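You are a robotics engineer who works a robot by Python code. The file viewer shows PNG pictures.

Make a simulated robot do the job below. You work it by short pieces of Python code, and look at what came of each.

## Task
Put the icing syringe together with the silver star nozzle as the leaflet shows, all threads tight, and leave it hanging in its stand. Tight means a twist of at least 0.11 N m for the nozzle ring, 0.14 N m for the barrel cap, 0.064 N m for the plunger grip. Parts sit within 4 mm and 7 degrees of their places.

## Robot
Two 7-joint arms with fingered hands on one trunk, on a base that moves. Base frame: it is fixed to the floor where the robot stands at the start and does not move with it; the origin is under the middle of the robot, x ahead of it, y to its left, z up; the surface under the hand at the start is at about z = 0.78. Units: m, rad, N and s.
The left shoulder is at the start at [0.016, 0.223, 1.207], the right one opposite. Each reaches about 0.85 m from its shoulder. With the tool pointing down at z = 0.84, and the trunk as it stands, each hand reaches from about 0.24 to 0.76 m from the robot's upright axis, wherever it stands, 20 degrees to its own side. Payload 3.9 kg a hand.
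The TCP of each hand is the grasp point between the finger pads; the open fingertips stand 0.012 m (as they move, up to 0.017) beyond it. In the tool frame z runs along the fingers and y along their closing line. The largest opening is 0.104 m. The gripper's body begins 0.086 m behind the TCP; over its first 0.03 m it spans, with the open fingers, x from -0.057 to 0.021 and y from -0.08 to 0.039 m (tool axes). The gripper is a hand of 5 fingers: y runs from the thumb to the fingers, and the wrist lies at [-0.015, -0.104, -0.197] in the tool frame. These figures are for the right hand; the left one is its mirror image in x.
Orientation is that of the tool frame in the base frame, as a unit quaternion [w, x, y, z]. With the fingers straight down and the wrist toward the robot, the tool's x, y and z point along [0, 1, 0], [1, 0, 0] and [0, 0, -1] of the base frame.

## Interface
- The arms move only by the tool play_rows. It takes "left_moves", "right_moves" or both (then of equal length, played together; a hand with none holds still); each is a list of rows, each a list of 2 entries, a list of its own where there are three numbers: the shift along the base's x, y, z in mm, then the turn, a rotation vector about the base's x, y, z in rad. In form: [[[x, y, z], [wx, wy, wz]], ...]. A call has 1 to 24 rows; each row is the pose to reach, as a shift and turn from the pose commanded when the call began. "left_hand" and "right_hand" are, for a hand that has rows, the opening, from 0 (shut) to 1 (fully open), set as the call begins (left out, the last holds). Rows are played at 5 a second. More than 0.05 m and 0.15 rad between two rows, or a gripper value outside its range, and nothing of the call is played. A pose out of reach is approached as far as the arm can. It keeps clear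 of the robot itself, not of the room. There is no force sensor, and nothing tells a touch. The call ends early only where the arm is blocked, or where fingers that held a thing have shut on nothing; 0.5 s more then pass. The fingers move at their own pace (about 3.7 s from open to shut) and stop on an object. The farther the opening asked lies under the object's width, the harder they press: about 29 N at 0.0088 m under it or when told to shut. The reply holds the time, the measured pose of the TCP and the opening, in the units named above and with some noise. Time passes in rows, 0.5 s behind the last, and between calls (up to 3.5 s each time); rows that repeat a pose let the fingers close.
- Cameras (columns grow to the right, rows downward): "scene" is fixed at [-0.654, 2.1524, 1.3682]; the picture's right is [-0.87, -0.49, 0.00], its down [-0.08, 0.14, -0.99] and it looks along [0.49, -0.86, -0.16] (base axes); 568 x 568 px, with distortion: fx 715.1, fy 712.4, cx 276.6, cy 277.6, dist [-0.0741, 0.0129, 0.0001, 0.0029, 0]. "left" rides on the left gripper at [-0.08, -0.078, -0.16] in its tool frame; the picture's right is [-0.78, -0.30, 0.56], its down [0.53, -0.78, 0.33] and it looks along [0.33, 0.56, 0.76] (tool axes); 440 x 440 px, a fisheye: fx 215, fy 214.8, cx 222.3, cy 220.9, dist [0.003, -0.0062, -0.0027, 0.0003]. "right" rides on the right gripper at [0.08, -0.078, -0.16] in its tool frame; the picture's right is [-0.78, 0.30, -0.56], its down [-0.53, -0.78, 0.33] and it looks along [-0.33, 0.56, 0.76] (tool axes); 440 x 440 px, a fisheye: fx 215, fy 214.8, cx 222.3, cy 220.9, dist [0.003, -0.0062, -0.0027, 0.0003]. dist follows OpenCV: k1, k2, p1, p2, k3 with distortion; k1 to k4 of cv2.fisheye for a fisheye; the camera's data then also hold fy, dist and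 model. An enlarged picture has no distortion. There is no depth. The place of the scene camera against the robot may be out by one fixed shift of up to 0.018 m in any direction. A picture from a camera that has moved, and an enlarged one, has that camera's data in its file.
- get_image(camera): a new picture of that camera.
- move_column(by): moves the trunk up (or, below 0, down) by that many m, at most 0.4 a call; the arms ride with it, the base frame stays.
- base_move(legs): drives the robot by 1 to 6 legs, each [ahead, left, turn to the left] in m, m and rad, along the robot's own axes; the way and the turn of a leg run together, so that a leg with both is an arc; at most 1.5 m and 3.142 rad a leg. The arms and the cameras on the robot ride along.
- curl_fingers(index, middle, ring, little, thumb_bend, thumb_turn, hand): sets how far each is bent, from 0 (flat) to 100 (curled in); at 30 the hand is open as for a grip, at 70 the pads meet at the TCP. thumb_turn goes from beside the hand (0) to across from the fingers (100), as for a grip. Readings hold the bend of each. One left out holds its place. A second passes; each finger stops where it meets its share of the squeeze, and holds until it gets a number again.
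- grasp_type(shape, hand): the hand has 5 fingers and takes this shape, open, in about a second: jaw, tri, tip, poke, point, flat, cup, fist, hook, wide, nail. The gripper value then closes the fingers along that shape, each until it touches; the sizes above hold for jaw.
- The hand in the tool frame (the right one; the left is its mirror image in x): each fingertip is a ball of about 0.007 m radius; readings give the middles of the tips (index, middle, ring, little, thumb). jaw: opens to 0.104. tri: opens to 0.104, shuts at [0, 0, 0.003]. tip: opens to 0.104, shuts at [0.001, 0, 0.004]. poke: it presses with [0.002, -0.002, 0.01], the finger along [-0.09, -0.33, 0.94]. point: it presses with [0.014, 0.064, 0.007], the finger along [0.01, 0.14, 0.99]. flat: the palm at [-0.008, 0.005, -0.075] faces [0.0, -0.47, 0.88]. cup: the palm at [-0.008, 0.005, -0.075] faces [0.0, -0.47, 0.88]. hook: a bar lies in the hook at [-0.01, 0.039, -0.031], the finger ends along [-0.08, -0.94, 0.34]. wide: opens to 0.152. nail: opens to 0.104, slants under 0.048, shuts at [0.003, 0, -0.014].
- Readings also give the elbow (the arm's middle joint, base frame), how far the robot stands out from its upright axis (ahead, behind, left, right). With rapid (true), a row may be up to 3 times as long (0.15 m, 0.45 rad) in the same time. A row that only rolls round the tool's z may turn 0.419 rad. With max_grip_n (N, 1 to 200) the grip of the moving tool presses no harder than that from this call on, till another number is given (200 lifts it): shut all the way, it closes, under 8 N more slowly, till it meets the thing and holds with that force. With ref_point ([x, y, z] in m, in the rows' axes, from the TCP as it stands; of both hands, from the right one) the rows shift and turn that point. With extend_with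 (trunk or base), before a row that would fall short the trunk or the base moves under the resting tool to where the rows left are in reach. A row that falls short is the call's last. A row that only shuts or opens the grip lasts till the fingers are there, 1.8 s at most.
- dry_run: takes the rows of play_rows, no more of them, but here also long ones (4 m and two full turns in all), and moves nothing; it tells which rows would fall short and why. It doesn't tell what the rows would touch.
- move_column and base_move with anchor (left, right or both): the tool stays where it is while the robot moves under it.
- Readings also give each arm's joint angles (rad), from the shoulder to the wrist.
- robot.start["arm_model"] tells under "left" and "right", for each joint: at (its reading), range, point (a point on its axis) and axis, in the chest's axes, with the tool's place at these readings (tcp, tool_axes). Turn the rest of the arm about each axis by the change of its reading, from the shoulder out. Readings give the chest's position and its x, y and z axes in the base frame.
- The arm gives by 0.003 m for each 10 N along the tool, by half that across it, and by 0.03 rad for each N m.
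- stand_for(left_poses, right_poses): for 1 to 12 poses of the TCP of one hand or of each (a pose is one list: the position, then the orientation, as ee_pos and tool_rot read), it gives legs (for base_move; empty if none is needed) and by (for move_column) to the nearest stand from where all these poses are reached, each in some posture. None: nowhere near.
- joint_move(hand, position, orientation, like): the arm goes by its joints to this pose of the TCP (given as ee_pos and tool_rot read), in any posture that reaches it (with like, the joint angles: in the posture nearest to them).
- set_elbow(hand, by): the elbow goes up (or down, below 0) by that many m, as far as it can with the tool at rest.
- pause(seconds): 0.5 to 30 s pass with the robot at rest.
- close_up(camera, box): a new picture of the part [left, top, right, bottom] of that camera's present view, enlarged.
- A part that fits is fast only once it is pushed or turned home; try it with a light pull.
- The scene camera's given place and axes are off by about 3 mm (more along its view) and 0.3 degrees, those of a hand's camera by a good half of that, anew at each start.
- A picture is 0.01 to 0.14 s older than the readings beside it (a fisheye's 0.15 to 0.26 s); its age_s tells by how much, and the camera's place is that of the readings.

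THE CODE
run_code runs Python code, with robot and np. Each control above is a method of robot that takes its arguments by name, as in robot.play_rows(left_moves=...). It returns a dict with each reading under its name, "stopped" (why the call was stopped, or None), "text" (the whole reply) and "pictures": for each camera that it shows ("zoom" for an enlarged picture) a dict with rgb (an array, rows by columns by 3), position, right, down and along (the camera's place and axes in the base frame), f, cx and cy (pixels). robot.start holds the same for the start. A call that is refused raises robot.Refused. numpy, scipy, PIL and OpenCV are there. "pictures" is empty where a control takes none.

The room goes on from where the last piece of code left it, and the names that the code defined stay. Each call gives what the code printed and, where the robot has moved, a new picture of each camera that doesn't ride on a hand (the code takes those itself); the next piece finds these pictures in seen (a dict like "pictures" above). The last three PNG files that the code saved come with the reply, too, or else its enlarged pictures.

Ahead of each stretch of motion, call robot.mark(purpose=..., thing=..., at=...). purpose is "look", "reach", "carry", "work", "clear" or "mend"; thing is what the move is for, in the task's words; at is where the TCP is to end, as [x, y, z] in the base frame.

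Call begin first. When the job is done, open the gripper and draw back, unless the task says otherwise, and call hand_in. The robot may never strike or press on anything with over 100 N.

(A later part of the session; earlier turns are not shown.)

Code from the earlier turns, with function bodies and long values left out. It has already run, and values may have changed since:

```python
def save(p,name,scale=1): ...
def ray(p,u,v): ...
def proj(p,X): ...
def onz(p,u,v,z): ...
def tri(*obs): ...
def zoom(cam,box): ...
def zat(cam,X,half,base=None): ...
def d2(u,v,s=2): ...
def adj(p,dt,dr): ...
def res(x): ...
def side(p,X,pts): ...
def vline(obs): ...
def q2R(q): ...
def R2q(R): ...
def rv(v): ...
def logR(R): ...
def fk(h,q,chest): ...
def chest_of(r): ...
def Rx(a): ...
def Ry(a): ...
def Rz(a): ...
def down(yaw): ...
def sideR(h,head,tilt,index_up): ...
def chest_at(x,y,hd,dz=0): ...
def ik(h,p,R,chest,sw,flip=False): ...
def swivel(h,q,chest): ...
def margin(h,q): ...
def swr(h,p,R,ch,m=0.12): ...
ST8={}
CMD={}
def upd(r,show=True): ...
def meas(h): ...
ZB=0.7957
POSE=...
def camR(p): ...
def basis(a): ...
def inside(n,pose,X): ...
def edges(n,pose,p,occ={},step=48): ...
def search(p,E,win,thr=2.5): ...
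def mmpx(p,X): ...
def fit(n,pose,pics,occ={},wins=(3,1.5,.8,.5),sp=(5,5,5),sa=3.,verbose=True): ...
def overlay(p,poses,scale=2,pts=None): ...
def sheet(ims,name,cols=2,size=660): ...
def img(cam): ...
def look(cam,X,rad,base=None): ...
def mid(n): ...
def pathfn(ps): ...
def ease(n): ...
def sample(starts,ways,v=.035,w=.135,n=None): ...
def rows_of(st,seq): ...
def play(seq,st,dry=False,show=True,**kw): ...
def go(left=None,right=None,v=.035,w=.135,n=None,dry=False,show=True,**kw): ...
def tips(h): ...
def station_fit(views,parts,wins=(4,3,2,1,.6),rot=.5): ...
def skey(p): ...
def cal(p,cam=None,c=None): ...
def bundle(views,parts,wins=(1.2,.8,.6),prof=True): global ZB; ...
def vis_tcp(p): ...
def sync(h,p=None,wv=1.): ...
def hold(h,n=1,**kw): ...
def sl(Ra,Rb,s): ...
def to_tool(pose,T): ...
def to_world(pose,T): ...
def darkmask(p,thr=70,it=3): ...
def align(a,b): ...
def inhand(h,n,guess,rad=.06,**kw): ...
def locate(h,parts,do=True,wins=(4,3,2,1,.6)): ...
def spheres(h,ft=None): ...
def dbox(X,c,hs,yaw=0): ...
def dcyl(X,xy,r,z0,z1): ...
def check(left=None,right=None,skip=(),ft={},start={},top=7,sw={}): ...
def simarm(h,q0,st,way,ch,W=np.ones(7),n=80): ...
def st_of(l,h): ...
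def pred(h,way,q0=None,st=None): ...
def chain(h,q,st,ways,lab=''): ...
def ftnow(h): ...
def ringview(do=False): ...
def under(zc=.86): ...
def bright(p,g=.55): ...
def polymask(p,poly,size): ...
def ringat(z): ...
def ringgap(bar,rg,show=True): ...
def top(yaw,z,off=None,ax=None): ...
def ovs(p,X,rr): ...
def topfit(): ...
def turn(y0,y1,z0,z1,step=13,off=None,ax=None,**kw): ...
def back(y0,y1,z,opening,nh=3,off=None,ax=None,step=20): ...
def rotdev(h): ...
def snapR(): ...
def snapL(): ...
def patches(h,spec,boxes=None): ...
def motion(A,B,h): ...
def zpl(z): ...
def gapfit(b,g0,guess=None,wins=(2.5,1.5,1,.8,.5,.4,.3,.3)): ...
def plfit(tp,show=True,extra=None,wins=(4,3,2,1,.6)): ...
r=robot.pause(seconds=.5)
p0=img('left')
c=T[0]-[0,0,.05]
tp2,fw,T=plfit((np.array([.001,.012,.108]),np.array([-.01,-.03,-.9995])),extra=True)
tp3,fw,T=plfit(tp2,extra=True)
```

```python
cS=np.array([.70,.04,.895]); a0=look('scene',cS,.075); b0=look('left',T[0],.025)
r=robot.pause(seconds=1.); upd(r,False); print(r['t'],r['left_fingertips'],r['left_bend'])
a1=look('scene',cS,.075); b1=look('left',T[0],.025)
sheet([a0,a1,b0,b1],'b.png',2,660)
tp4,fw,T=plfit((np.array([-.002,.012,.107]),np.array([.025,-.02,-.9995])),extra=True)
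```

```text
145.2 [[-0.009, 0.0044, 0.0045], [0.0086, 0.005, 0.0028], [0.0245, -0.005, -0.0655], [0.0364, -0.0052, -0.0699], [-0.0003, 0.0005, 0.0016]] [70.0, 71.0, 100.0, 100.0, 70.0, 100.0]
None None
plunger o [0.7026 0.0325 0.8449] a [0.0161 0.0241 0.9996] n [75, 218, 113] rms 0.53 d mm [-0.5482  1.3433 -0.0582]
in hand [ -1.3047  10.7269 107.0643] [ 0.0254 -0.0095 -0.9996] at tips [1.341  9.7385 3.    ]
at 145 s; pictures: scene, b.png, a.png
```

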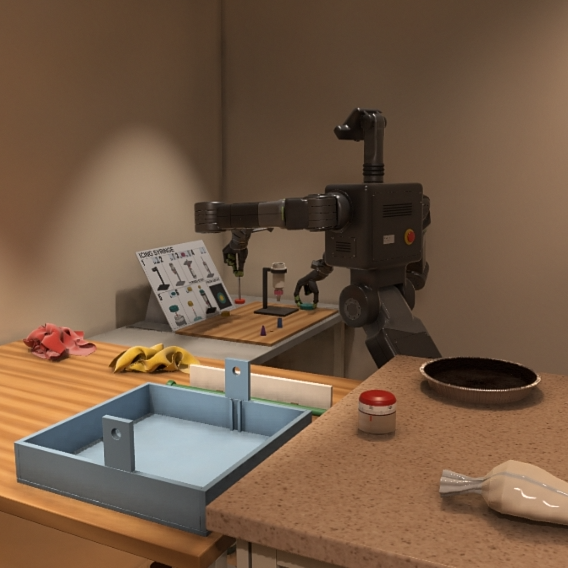

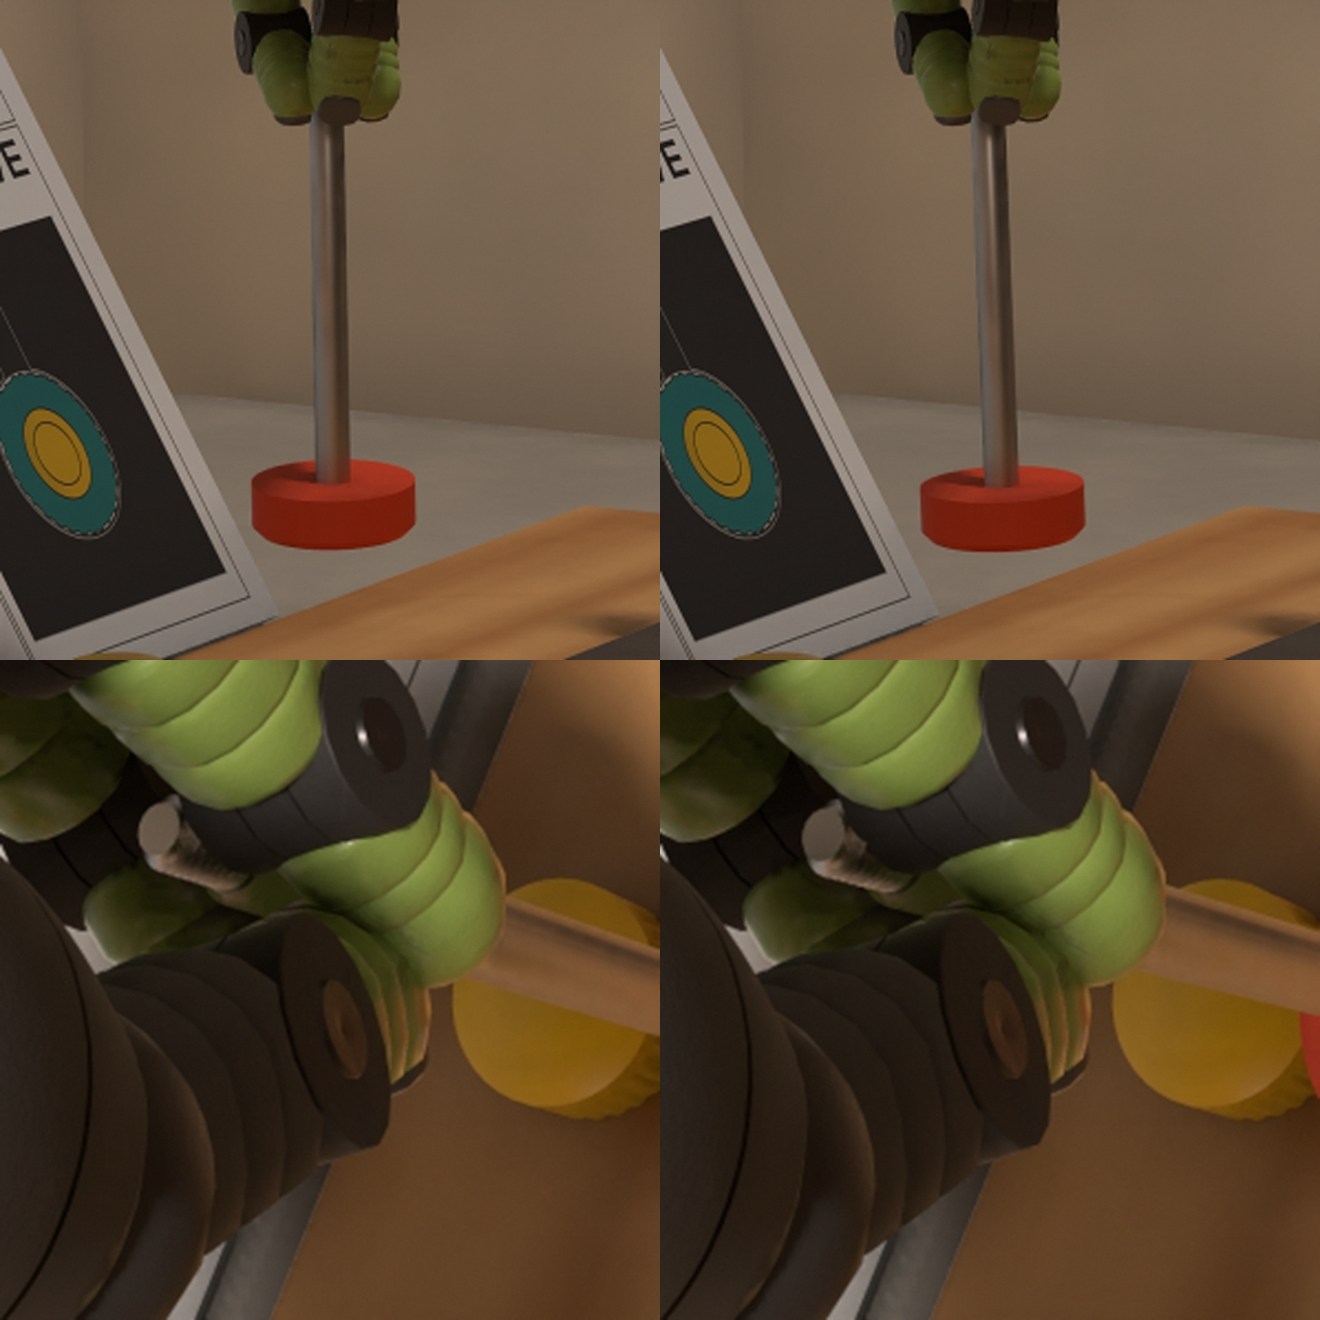

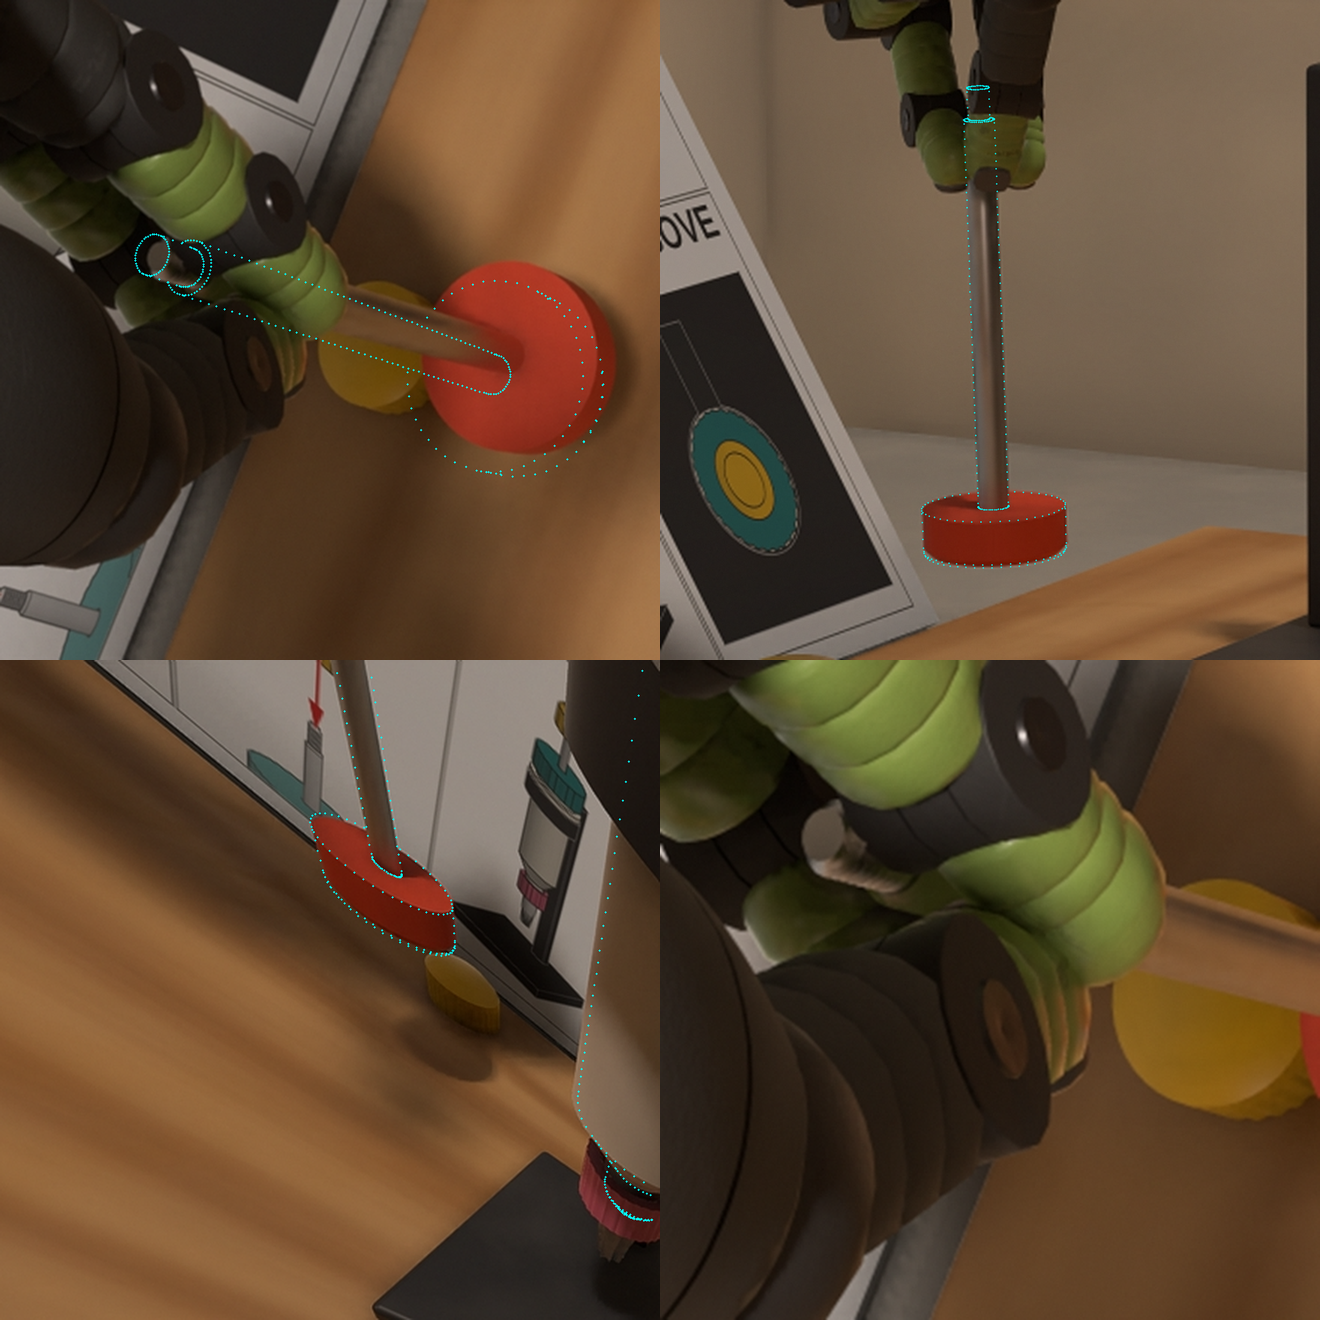

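```python
p,R=CMD['left']; tg=p-[0,0,.0515]
robot.mark(purpose='mend',thing='plunger',at=[float(x) for x in tg])
go(left=[(tg,R)],n=5)
a0=look('scene',[.70,.04,.855],.08); b0=look('left',tg-[0,0,.03],.055)
print(ST8['left_fingertips'])
sheet([a0,b0],'a.png',2,660)
```

```text
L [0.6967, 0.0427, 0.9013] w 0.0003 q [1.422, 0.581, -1.677, 1.682, 0.895, -0.946, 0.941] el [0.5582, 0.4107, 1.1614] sw 92
R [0.5602, -0.2175, 0.8082] w 0.047 q [0.337, 0.593, -0.485, 1.841, 0.45, -1.208, 0.382] el [0.1653, -0.2912, 0.9503] sw 45
  left err mm [-0.1  1.  -0.7] deg [-0.04  0.36 -0.07] rows 5
[[-0.009, 0.0044, 0.0045], [0.0086, 0.005, 0.0028], [0.0245, -0.005, -0.0655], [0.0364, -0.0052, -0.0699], [-0.0003, 0.0005, 0.0016]]
at 147 s; pictures: scene, a.png
```

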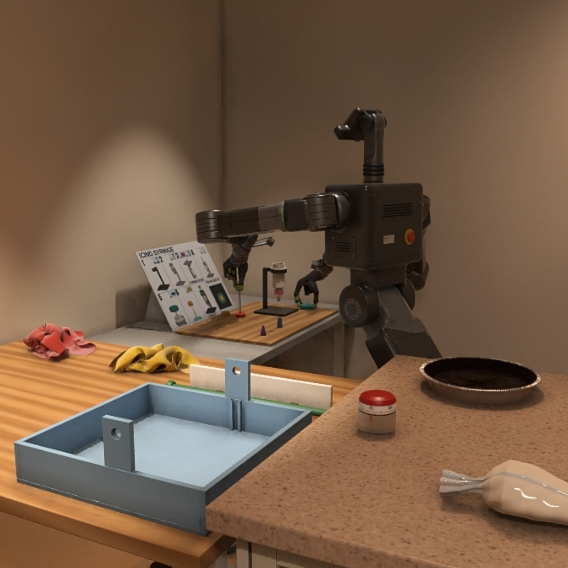

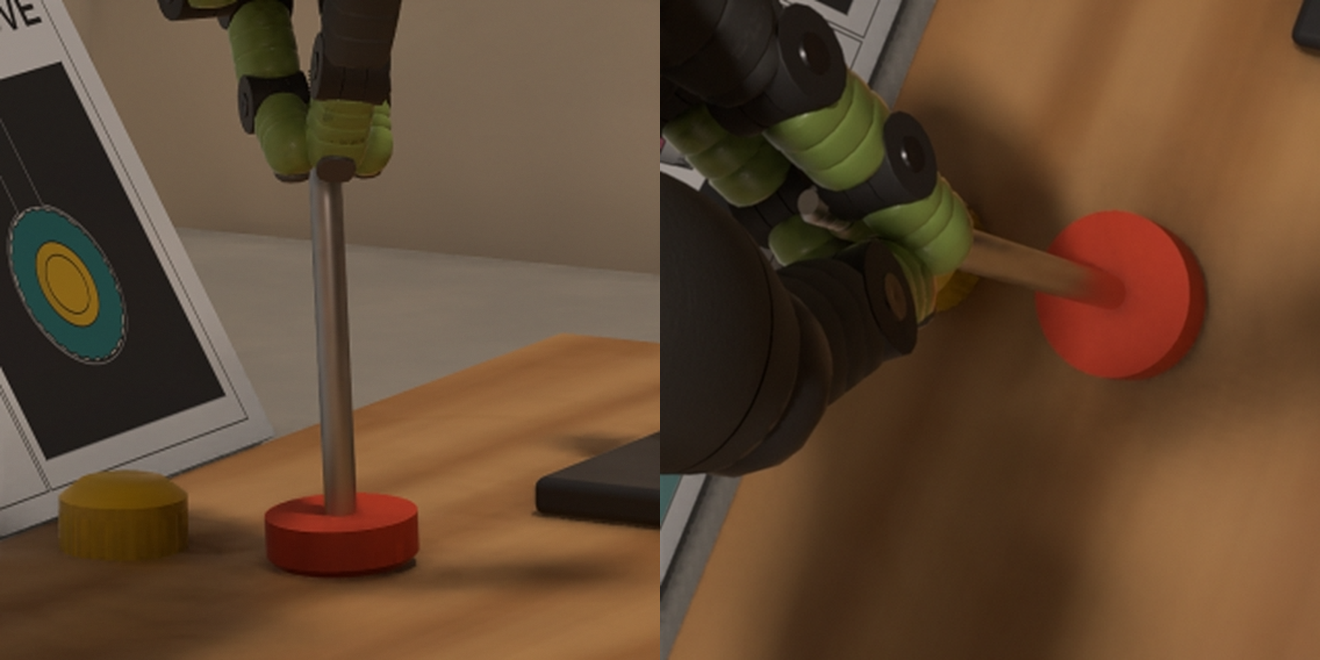

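```python
r=robot.curl_fingers(index=63,middle=80,hand='left'); upd(r,False); print(r['t'],r['left_fingertips'],r['left_bend'])
a1=look('scene',[.70,.04,.855],.08); b1=look('left',tg-[0,0,.03],.055)
sheet([a1,b1],'a.png',2,660)
```

```text
147.8 [[-0.008, 0.0161, 0.0035], [0.011, 0.0002, -0.0016], [0.0245, -0.005, -0.0655], [0.0364, -0.0052, -0.0699], [-0.002, 0.0033, 0.0002]] [63.0, 73.0, 100.0, 100.0, 71.0, 100.0]
at 149 s; pictures: scene, a.png
```

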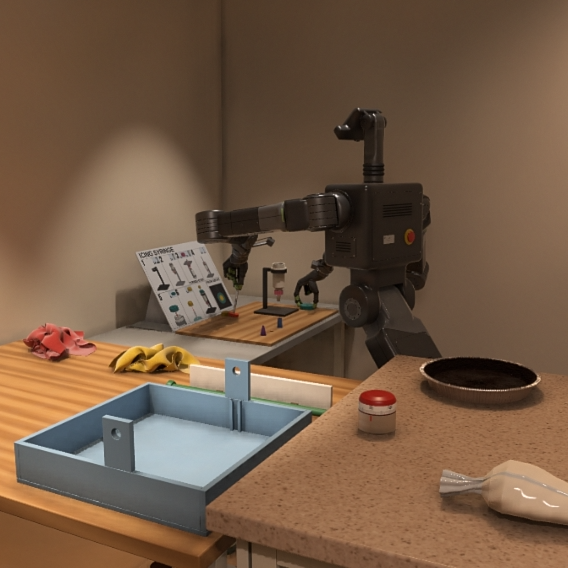

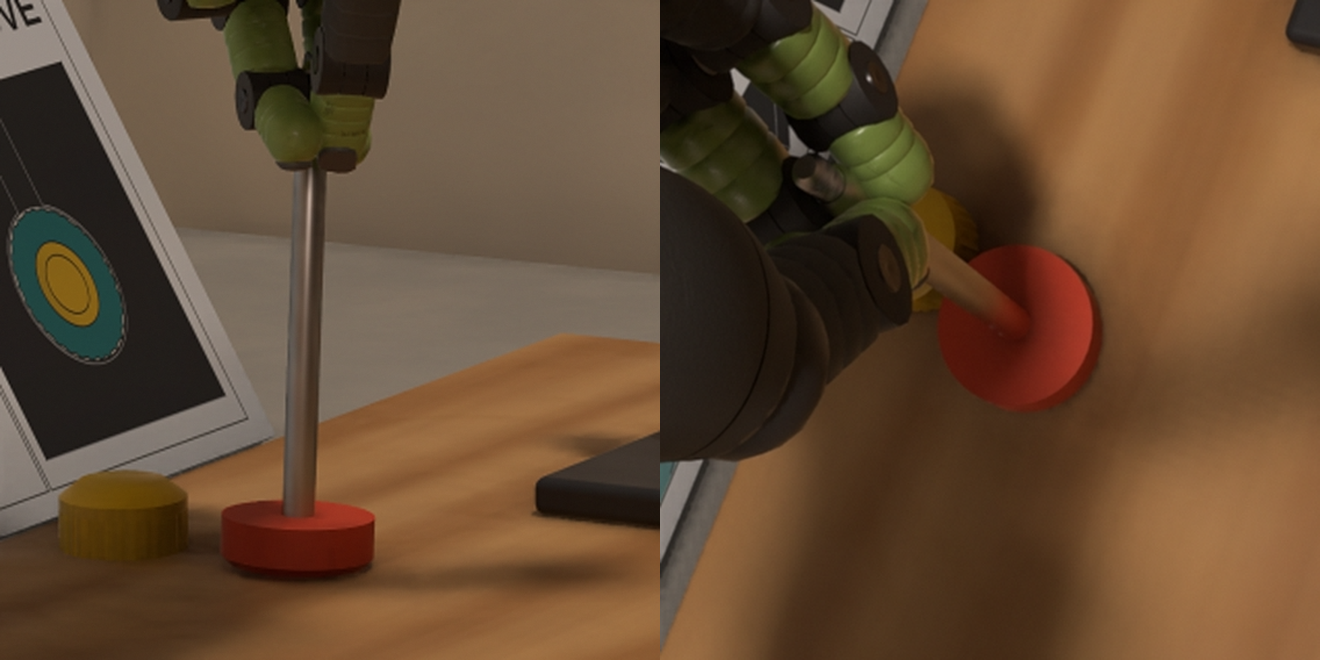

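```python
a1=look('scene',[.71,.04,.855],.09); p0=img('left'); b1=look('left',tg-[0,0,.03],.07,p0); c1=look('right',[.71,.04,.84],.09)
sheet([a1,b1,c1,p0],'a.png',2,660)
```

```text
at 149 s; pictures: a.png
```

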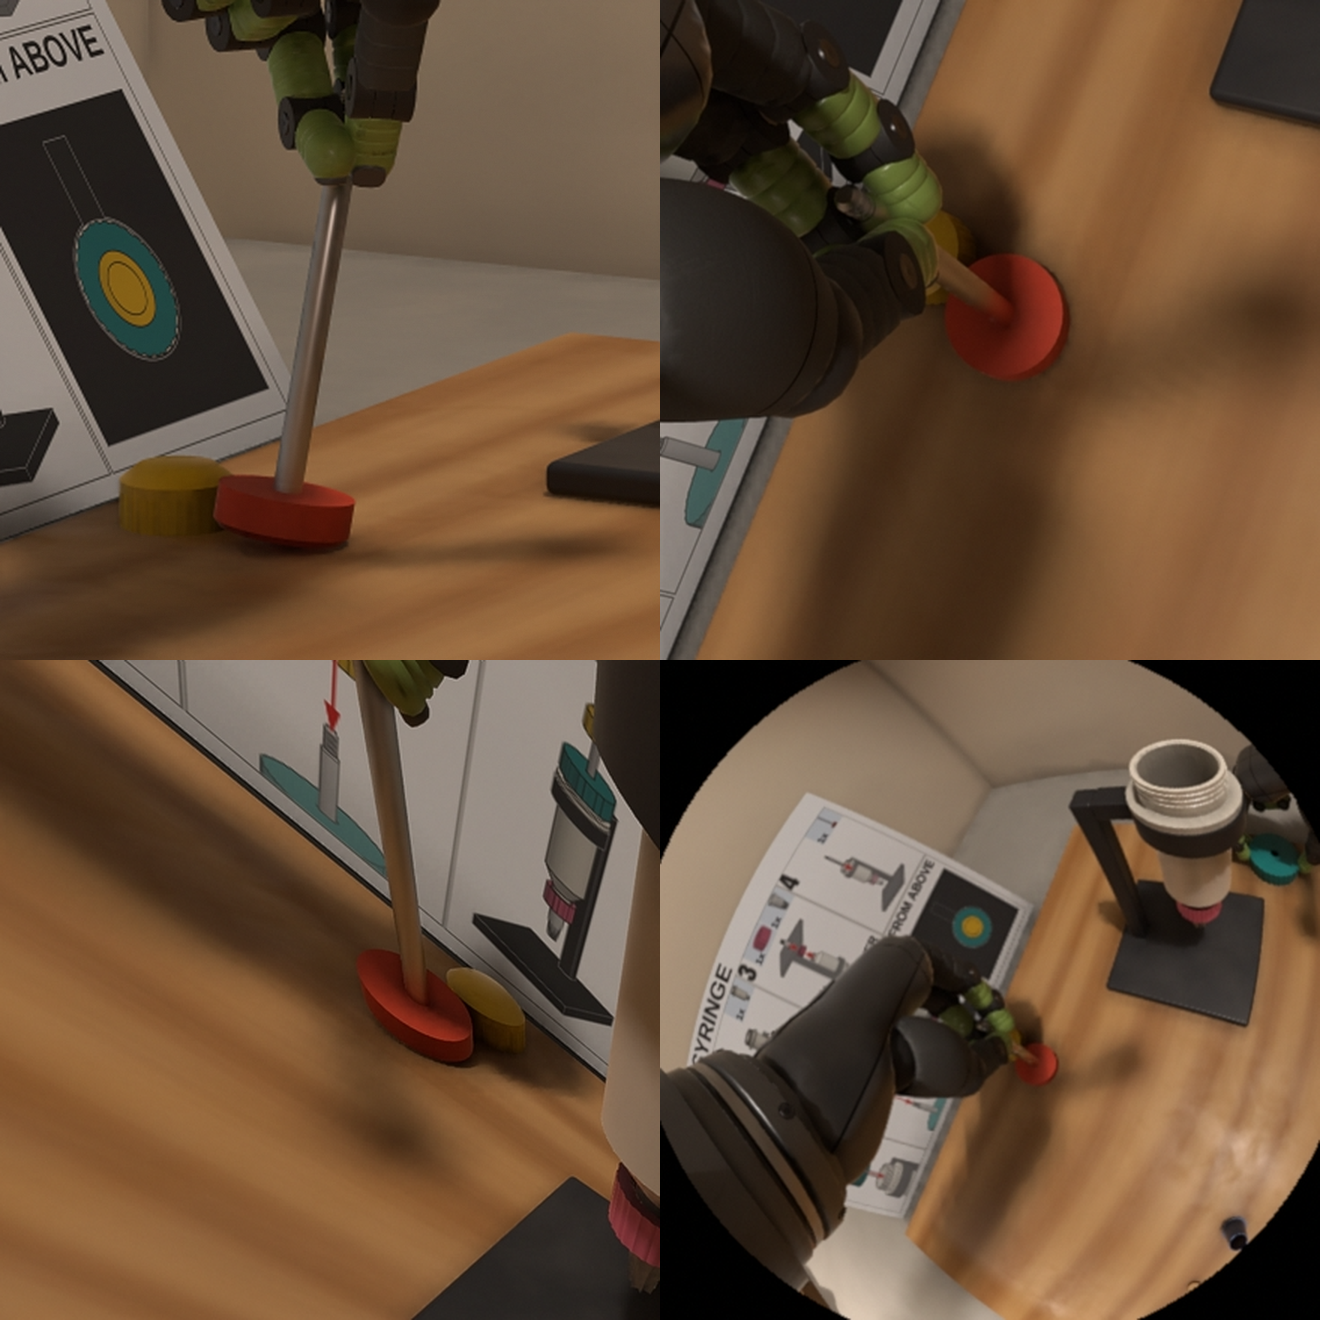

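```python
sc=a1['rgb'].shape[0]/660; sb=b1['rgb'].shape[0]/660; sr_=c1['rgb'].shape[0]/660
def tri2(obs):
    A=np.zeros((3,3));b=np.zeros(3)
    for p,u,v in obs:
        o,d=ray(cal(p),u,v); d=d/np.linalg.norm(d); M=np.eye(3)-np.outer(d,d); A+=M; b+=M@o
    return np.linalg.solve(A,b)
foot=tri2([(a1,287*sc,490*sc),(b1,(1000-660)*sb,312*sb),(c1,416*sr_,(997-660)*sr_)])
tipp=tri2([(a1,350*sc,100*sc),(b1,(846-660)*sb,200*sb)])
ax=(tipp-foot)/np.linalg.norm(tipp-foot); print(foot,tipp,ax)
T=vis_tcp(p0)
tp5,fw,T=plfit(to_tool((foot-ax*.0123,ax),T),extra=True)
```

```text
[0.7194 0.0478 0.8094] [0.7075 0.0329 0.9167] [-0.1093 -0.1362  0.9846]
None None
plunger o [0.7217 0.0482 0.7969] a [-0.1136 -0.1374  0.984 ] n [198, 224, 83] rms 0.58 d mm [ 0.9118 -1.2592 -0.342 ]
in hand [ 20.9817  15.8735 105.024 ] [-0.1824 -0.0063 -0.9832] at tips [ 2.0534 15.2223  3.    ]
at 149 s; pictures: a.png
```

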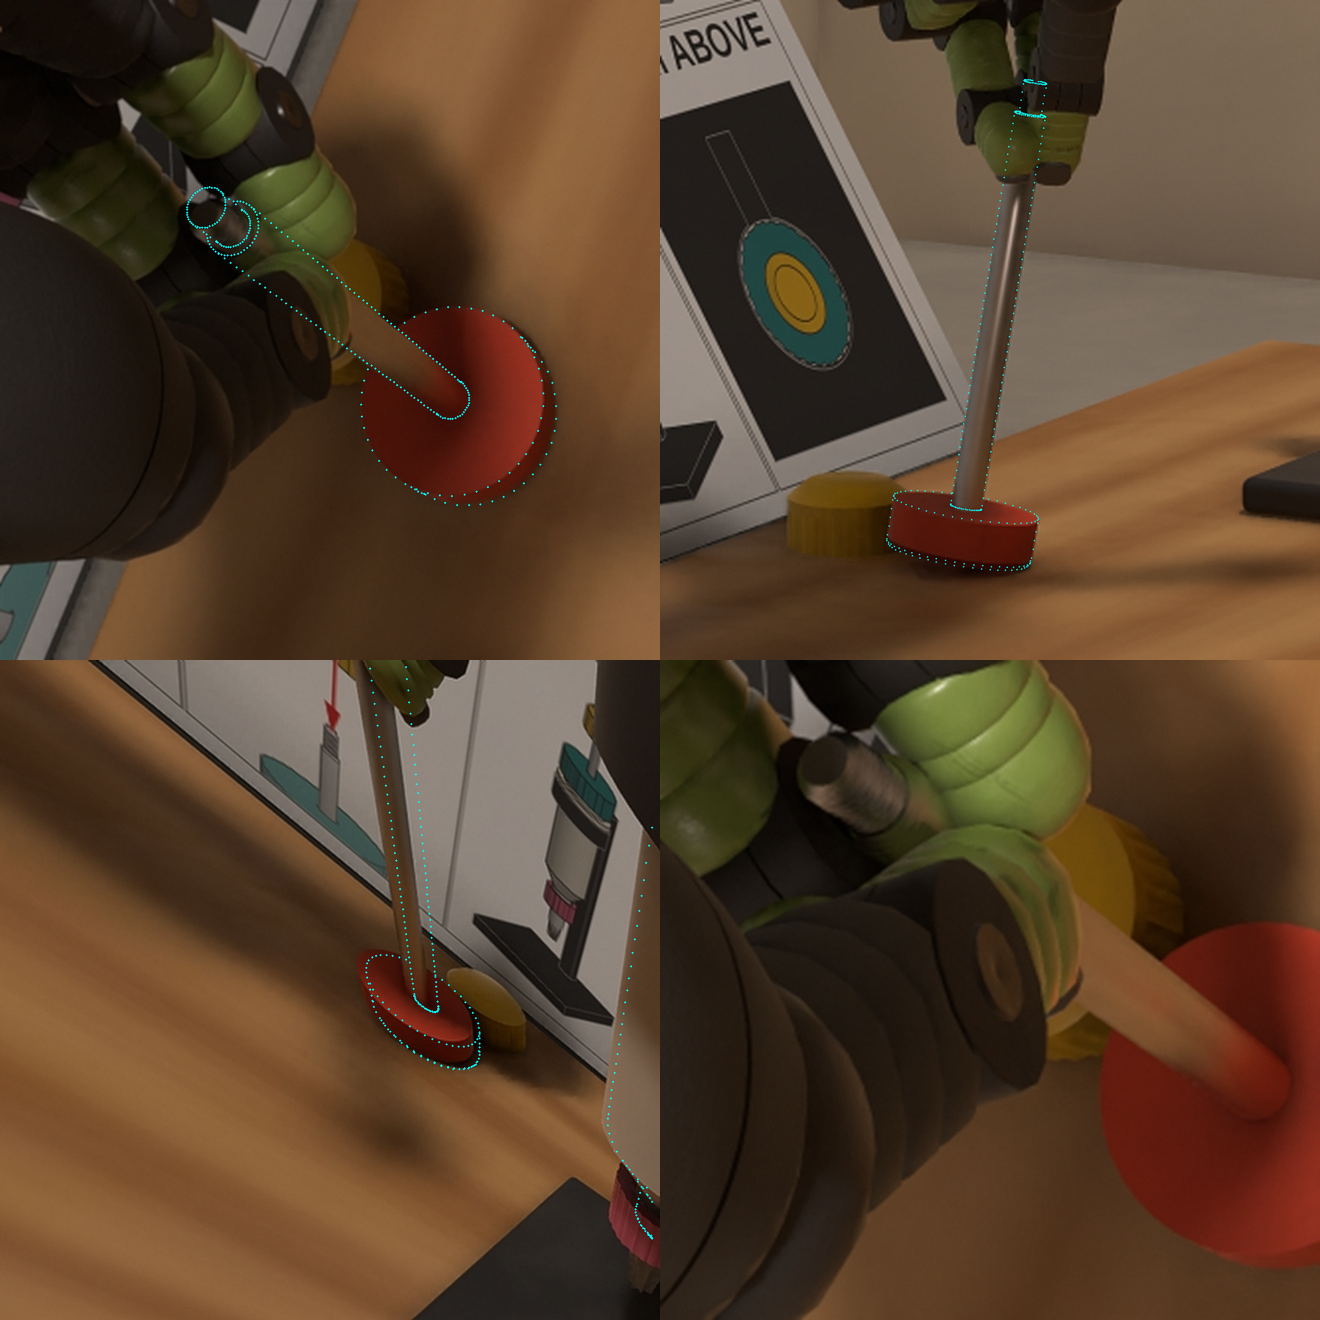

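```python
r=robot.curl_fingers(index=51,middle=73,thumb_bend=56,hand='left'); upd(r,False); print(r['t'],r['left_fingertips'],r['left_bend'])
a1=look('scene',[.71,.04,.855],.09); p0=img('left'); b1=look('left',tg-[0,0,.03],.07,p0)
sheet([a1,b1],'a.png',2,660)
```

```text
149.9 [[-0.0078, 0.0308, 0.0045], [0.011, 0.0011, -0.0001], [0.0245, -0.005, -0.0655], [0.0364, -0.0052, -0.0699], [0.0007, -0.0181, 0.0033]] [52.0, 73.0, 100.0, 100.0, 62.0, 100.0]
at 151 s; pictures: scene, a.png
```

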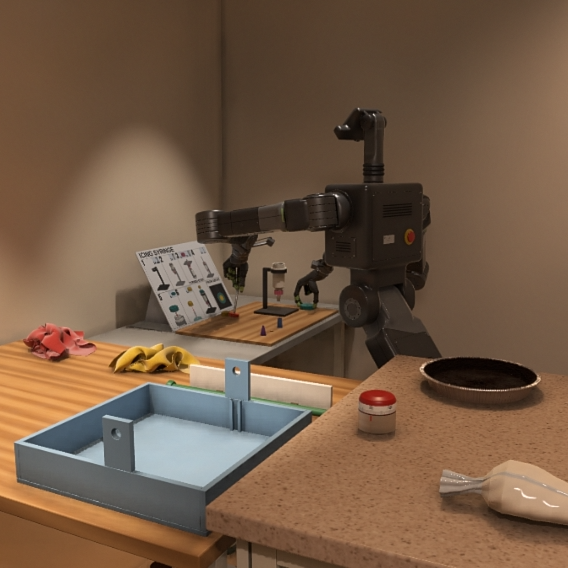

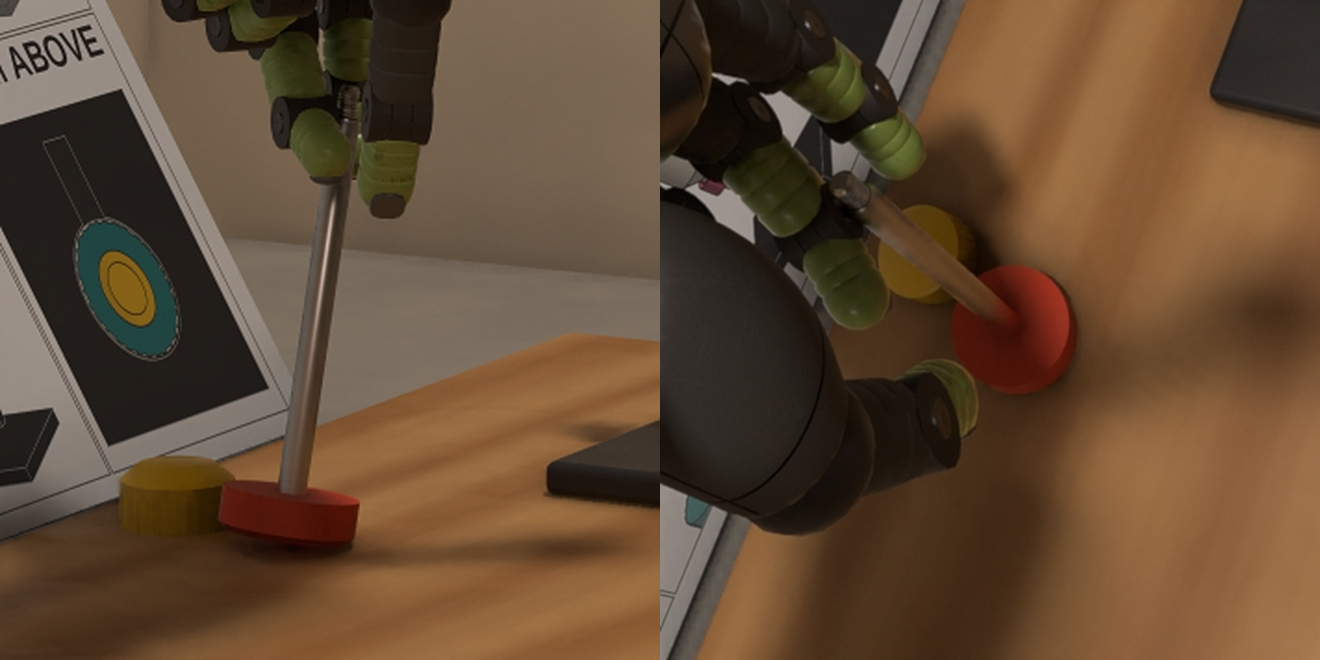

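```python
tp6,fw,T=plfit((np.array([.0205,.012,.105]),np.array([-.175,.06,-.982])),extra=False)
tp6,fw,T=plfit(tp6,extra=False)
```

```text
None None
plunger o [0.7181 0.0506 0.7968] a [-0.0717 -0.1664  0.9827] n [291, 295] rms 0.53 d mm [-0.2178  0.3584 -0.0507]
in hand [ 20.6421  11.6056 105.052 ] [-0.1782  0.0442 -0.9823] at tips [ 2.1269 16.1978  3.    ]
None None
plunger o [0.7182 0.0506 0.7968] a [-0.0722 -0.1667  0.9826] n [288, 301] rms 0.52 d mm [ 0.0539 -0.0025  0.0009]
in hand [ 20.6741  11.6491 105.0508] [-0.1788  0.044  -0.9822] at tips [ 2.0986 16.2235  3.    ]
at 151 s; pictures: a.png
```

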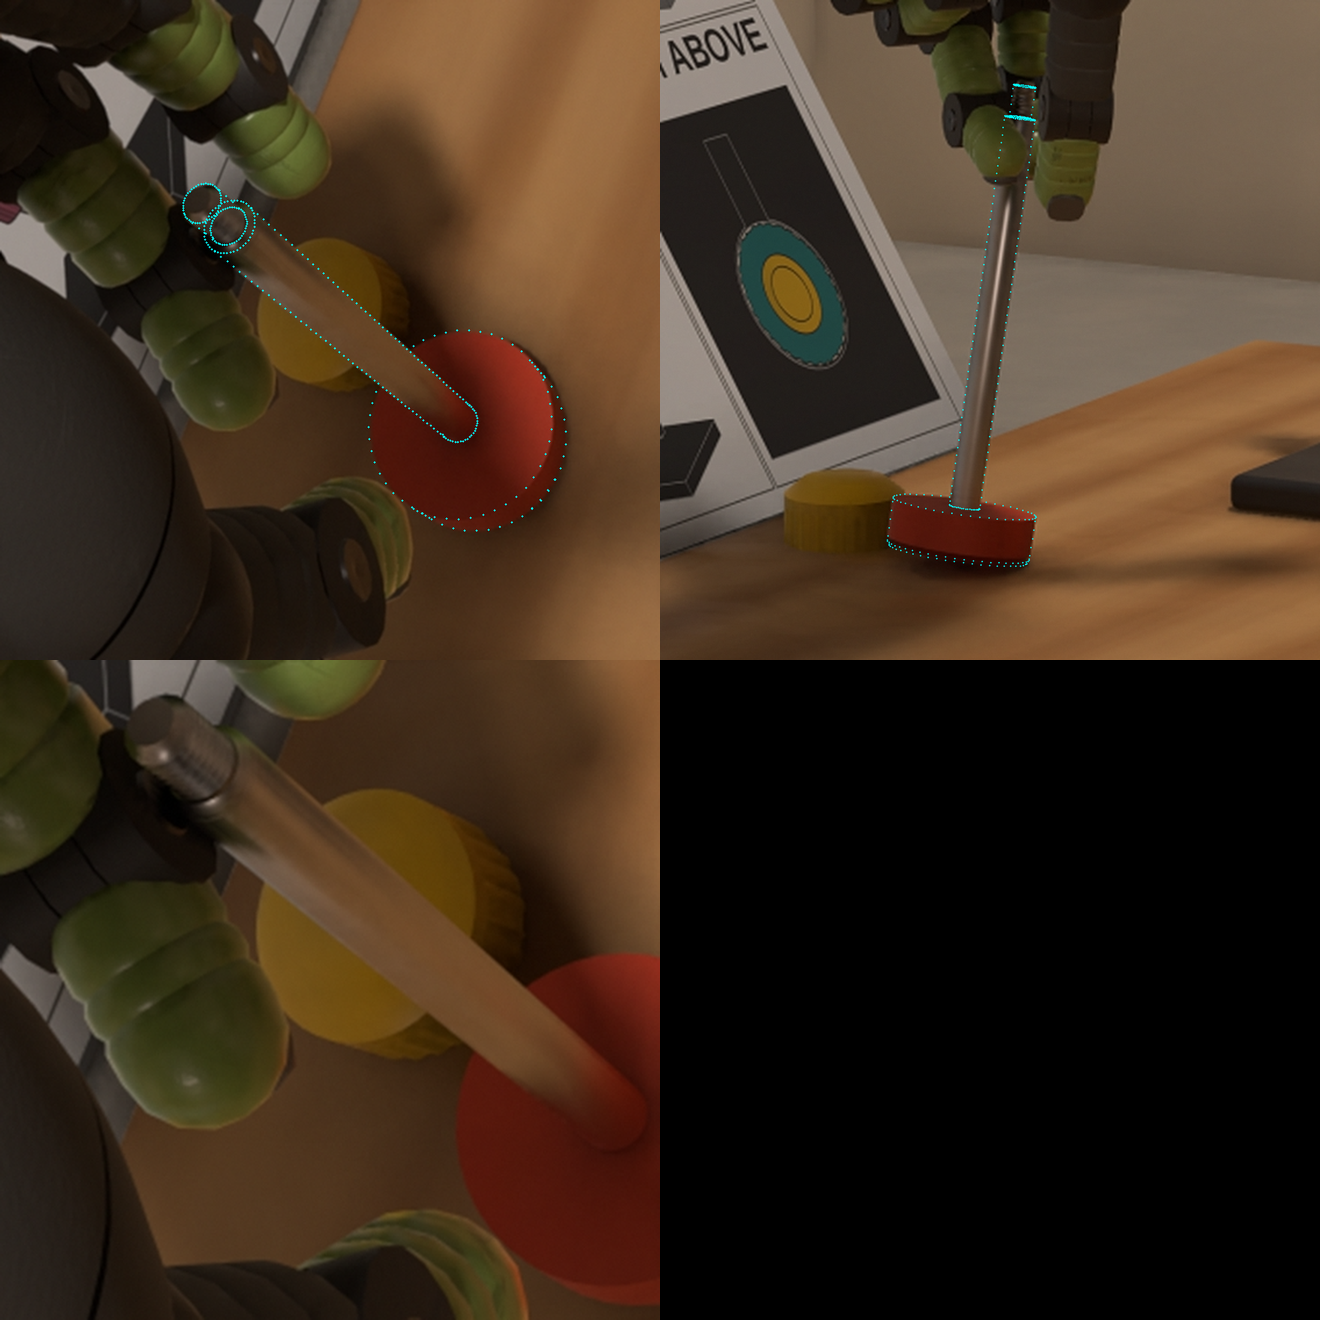

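```python
p,R=CMD['left']; tg=p+R@np.array([.0245,.001,.002])
robot.mark(purpose='mend',thing='plunger',at=[float(x) for x in tg])
go(left=[(tg,R)],n=5)
tp7,fw,T=plfit((np.array([-.0035,.0105,.106]),np.array([0,0,-1.])),extra=False)
```

```text
L [0.713, 0.0618, 0.8983] w 0.0428 q [1.433, 0.62, -1.696, 1.649, 0.935, -0.892, 0.88] el [0.5558, 0.4232, 1.1593] sw 94
R [0.5602, -0.2175, 0.8082] w 0.0477 q [0.337, 0.593, -0.485, 1.843, 0.452, -1.21, 0.382] el [0.1653, -0.2912, 0.9503] sw 45
  left err mm [-0.   1.7 -1.7] deg [-0.04  0.36 -0.07] rows 5
None None
plunger o [0.7205 0.0499 0.7937] a [-0.0046  0.0008  1.    ] n [300, 233] rms 0.52 d mm [ 1.2864 -1.7327  2.4072]
in hand [ -4.0431  12.5768 103.5826] [-0.0058 -0.0098 -0.9999] at tips [-4.6218 11.589   3.    ]
at 152 s; pictures: scene, a.png
```

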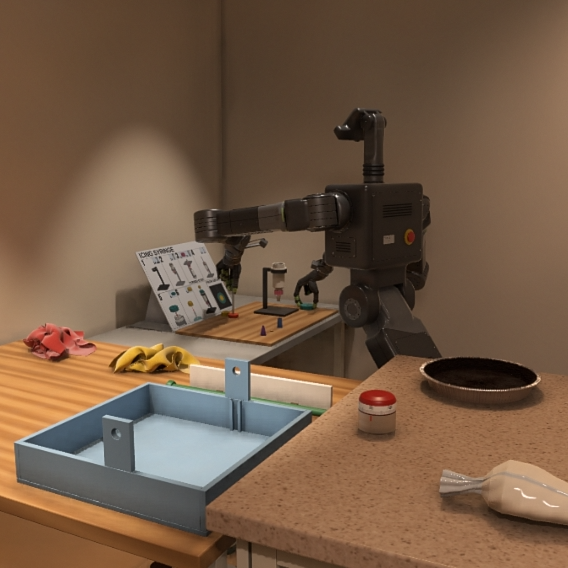

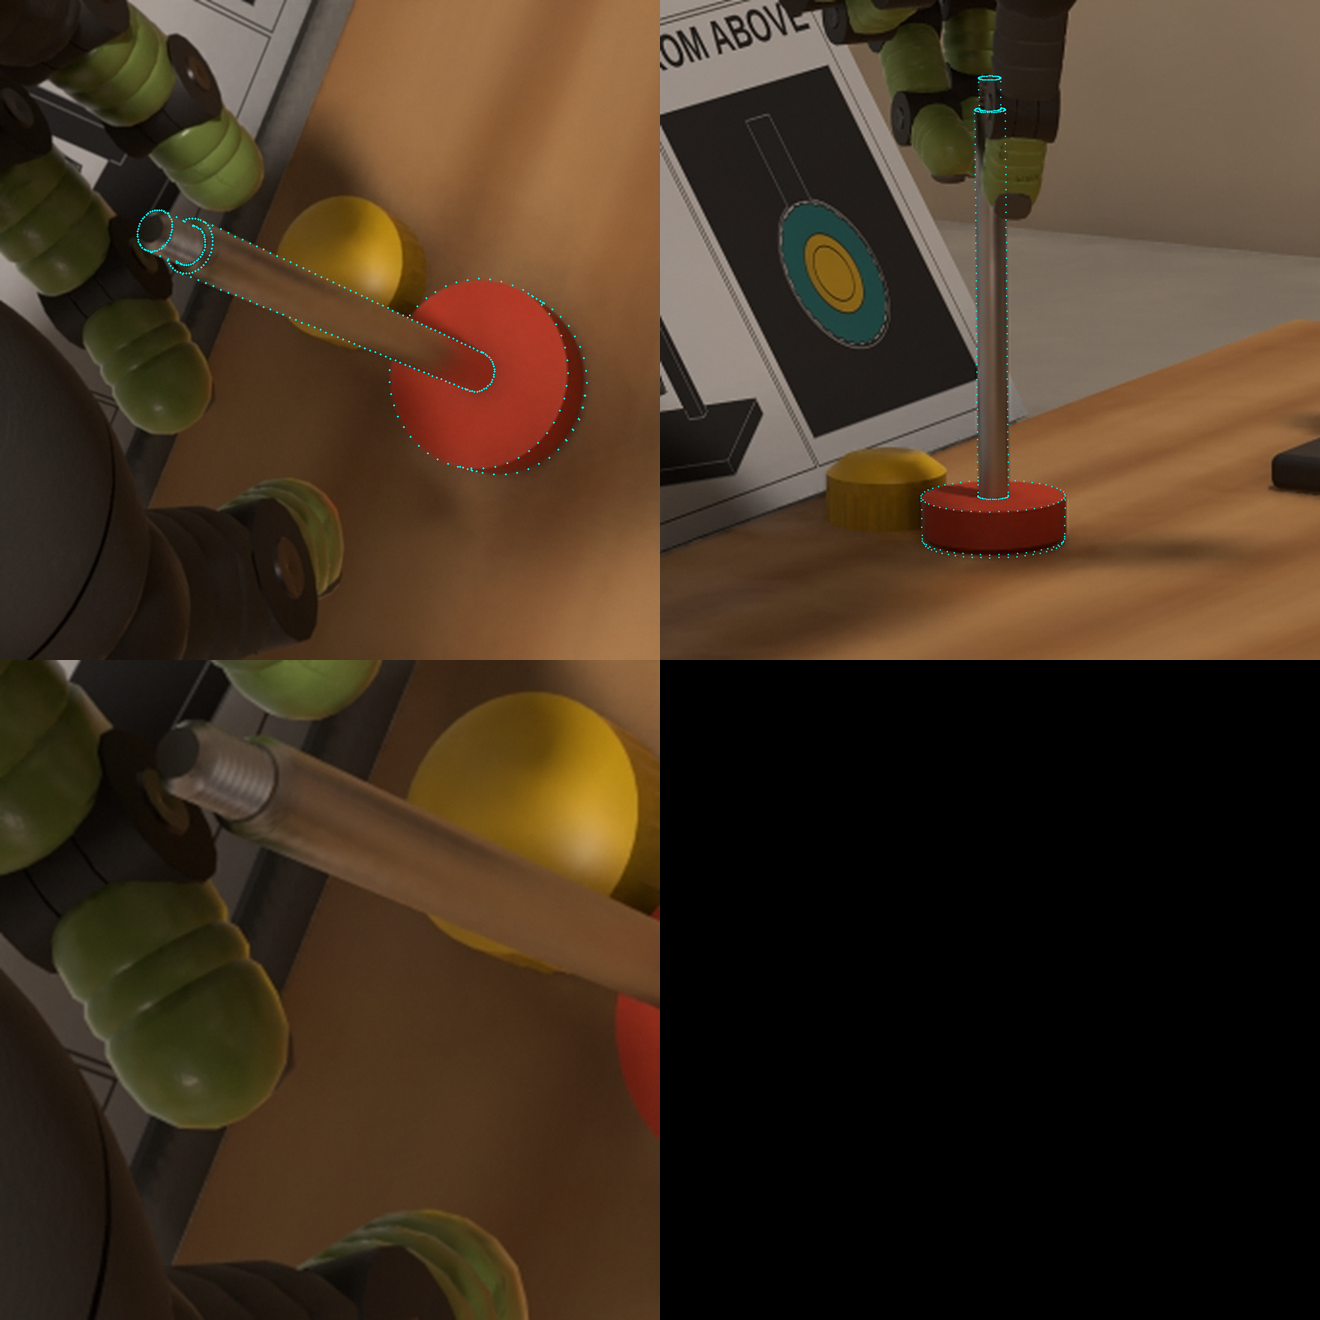

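```python
POSE['plunger']=(np.array([fw[0][0],fw[0][1],ZB]),np.array([0,0,1.]))
r=robot.grasp_type(shape='tip',hand='left'); upd(r,False); print(r['t'],r['left_fingertips'],r['left_bend'])
p,R=CMD['left']; tg=p+R@np.array([-.0046+.0012,.0116,0])
robot.mark(purpose='reach',thing='plunger',at=[float(x) for x in tg])
go(left=[(tg,R)],n=8,left_hand=.17); print(ST8['left_fingertips'])
tp8,fw,T=plfit((np.array([-.0007,.001,.1036]),np.array([-.0058,-.0098,-1.])),extra=False)
```

```text
153.4 [[-0.0004, 0.0563, 0.003], [0.009, -0.0044, -0.0459], [0.0246, -0.007, -0.0589], [0.0361, -0.0078, -0.0634], [-0.0003, -0.0582, 0.002]] [31.0, 93.0, 98.0, 98.0, 34.0, 97.0]
L [0.7192, 0.0513, 0.8985] w 0.0188 q [1.435, 0.588, -1.691, 1.607, 0.949, -0.892, 0.866] el [0.558, 0.4109, 1.1583] sw 94
R [0.5601, -0.2175, 0.8081] w 0.0477 q [0.335, 0.593, -0.485, 1.843, 0.45, -1.208, 0.382] el [0.1653, -0.2912, 0.9503] sw 45
  left err mm [-0.7  1.1 -1.5] deg [-0.04  0.36 -0.07] rows 8
[[-0.0005, 0.0161, 0.0039], [0.0085, -0.0041, -0.0469], [0.0245, -0.008, -0.0559], [0.0366, -0.0075, -0.0625], [0.0002, -0.0166, 0.0031]]
None None
plunger o [0.7217 0.0455 0.794 ] a [-0.016   0.0401  0.9991] n [152, 154] rms 0.63 d mm [ 3.1638 -4.1379 -1.2121]
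in hand [ -1.9047   6.074  104.7852] [ 0.0173 -0.0439 -0.999 ] at tips [-0.1401  1.6017  3.    ]
at 157 s; pictures: scene, a.png
```

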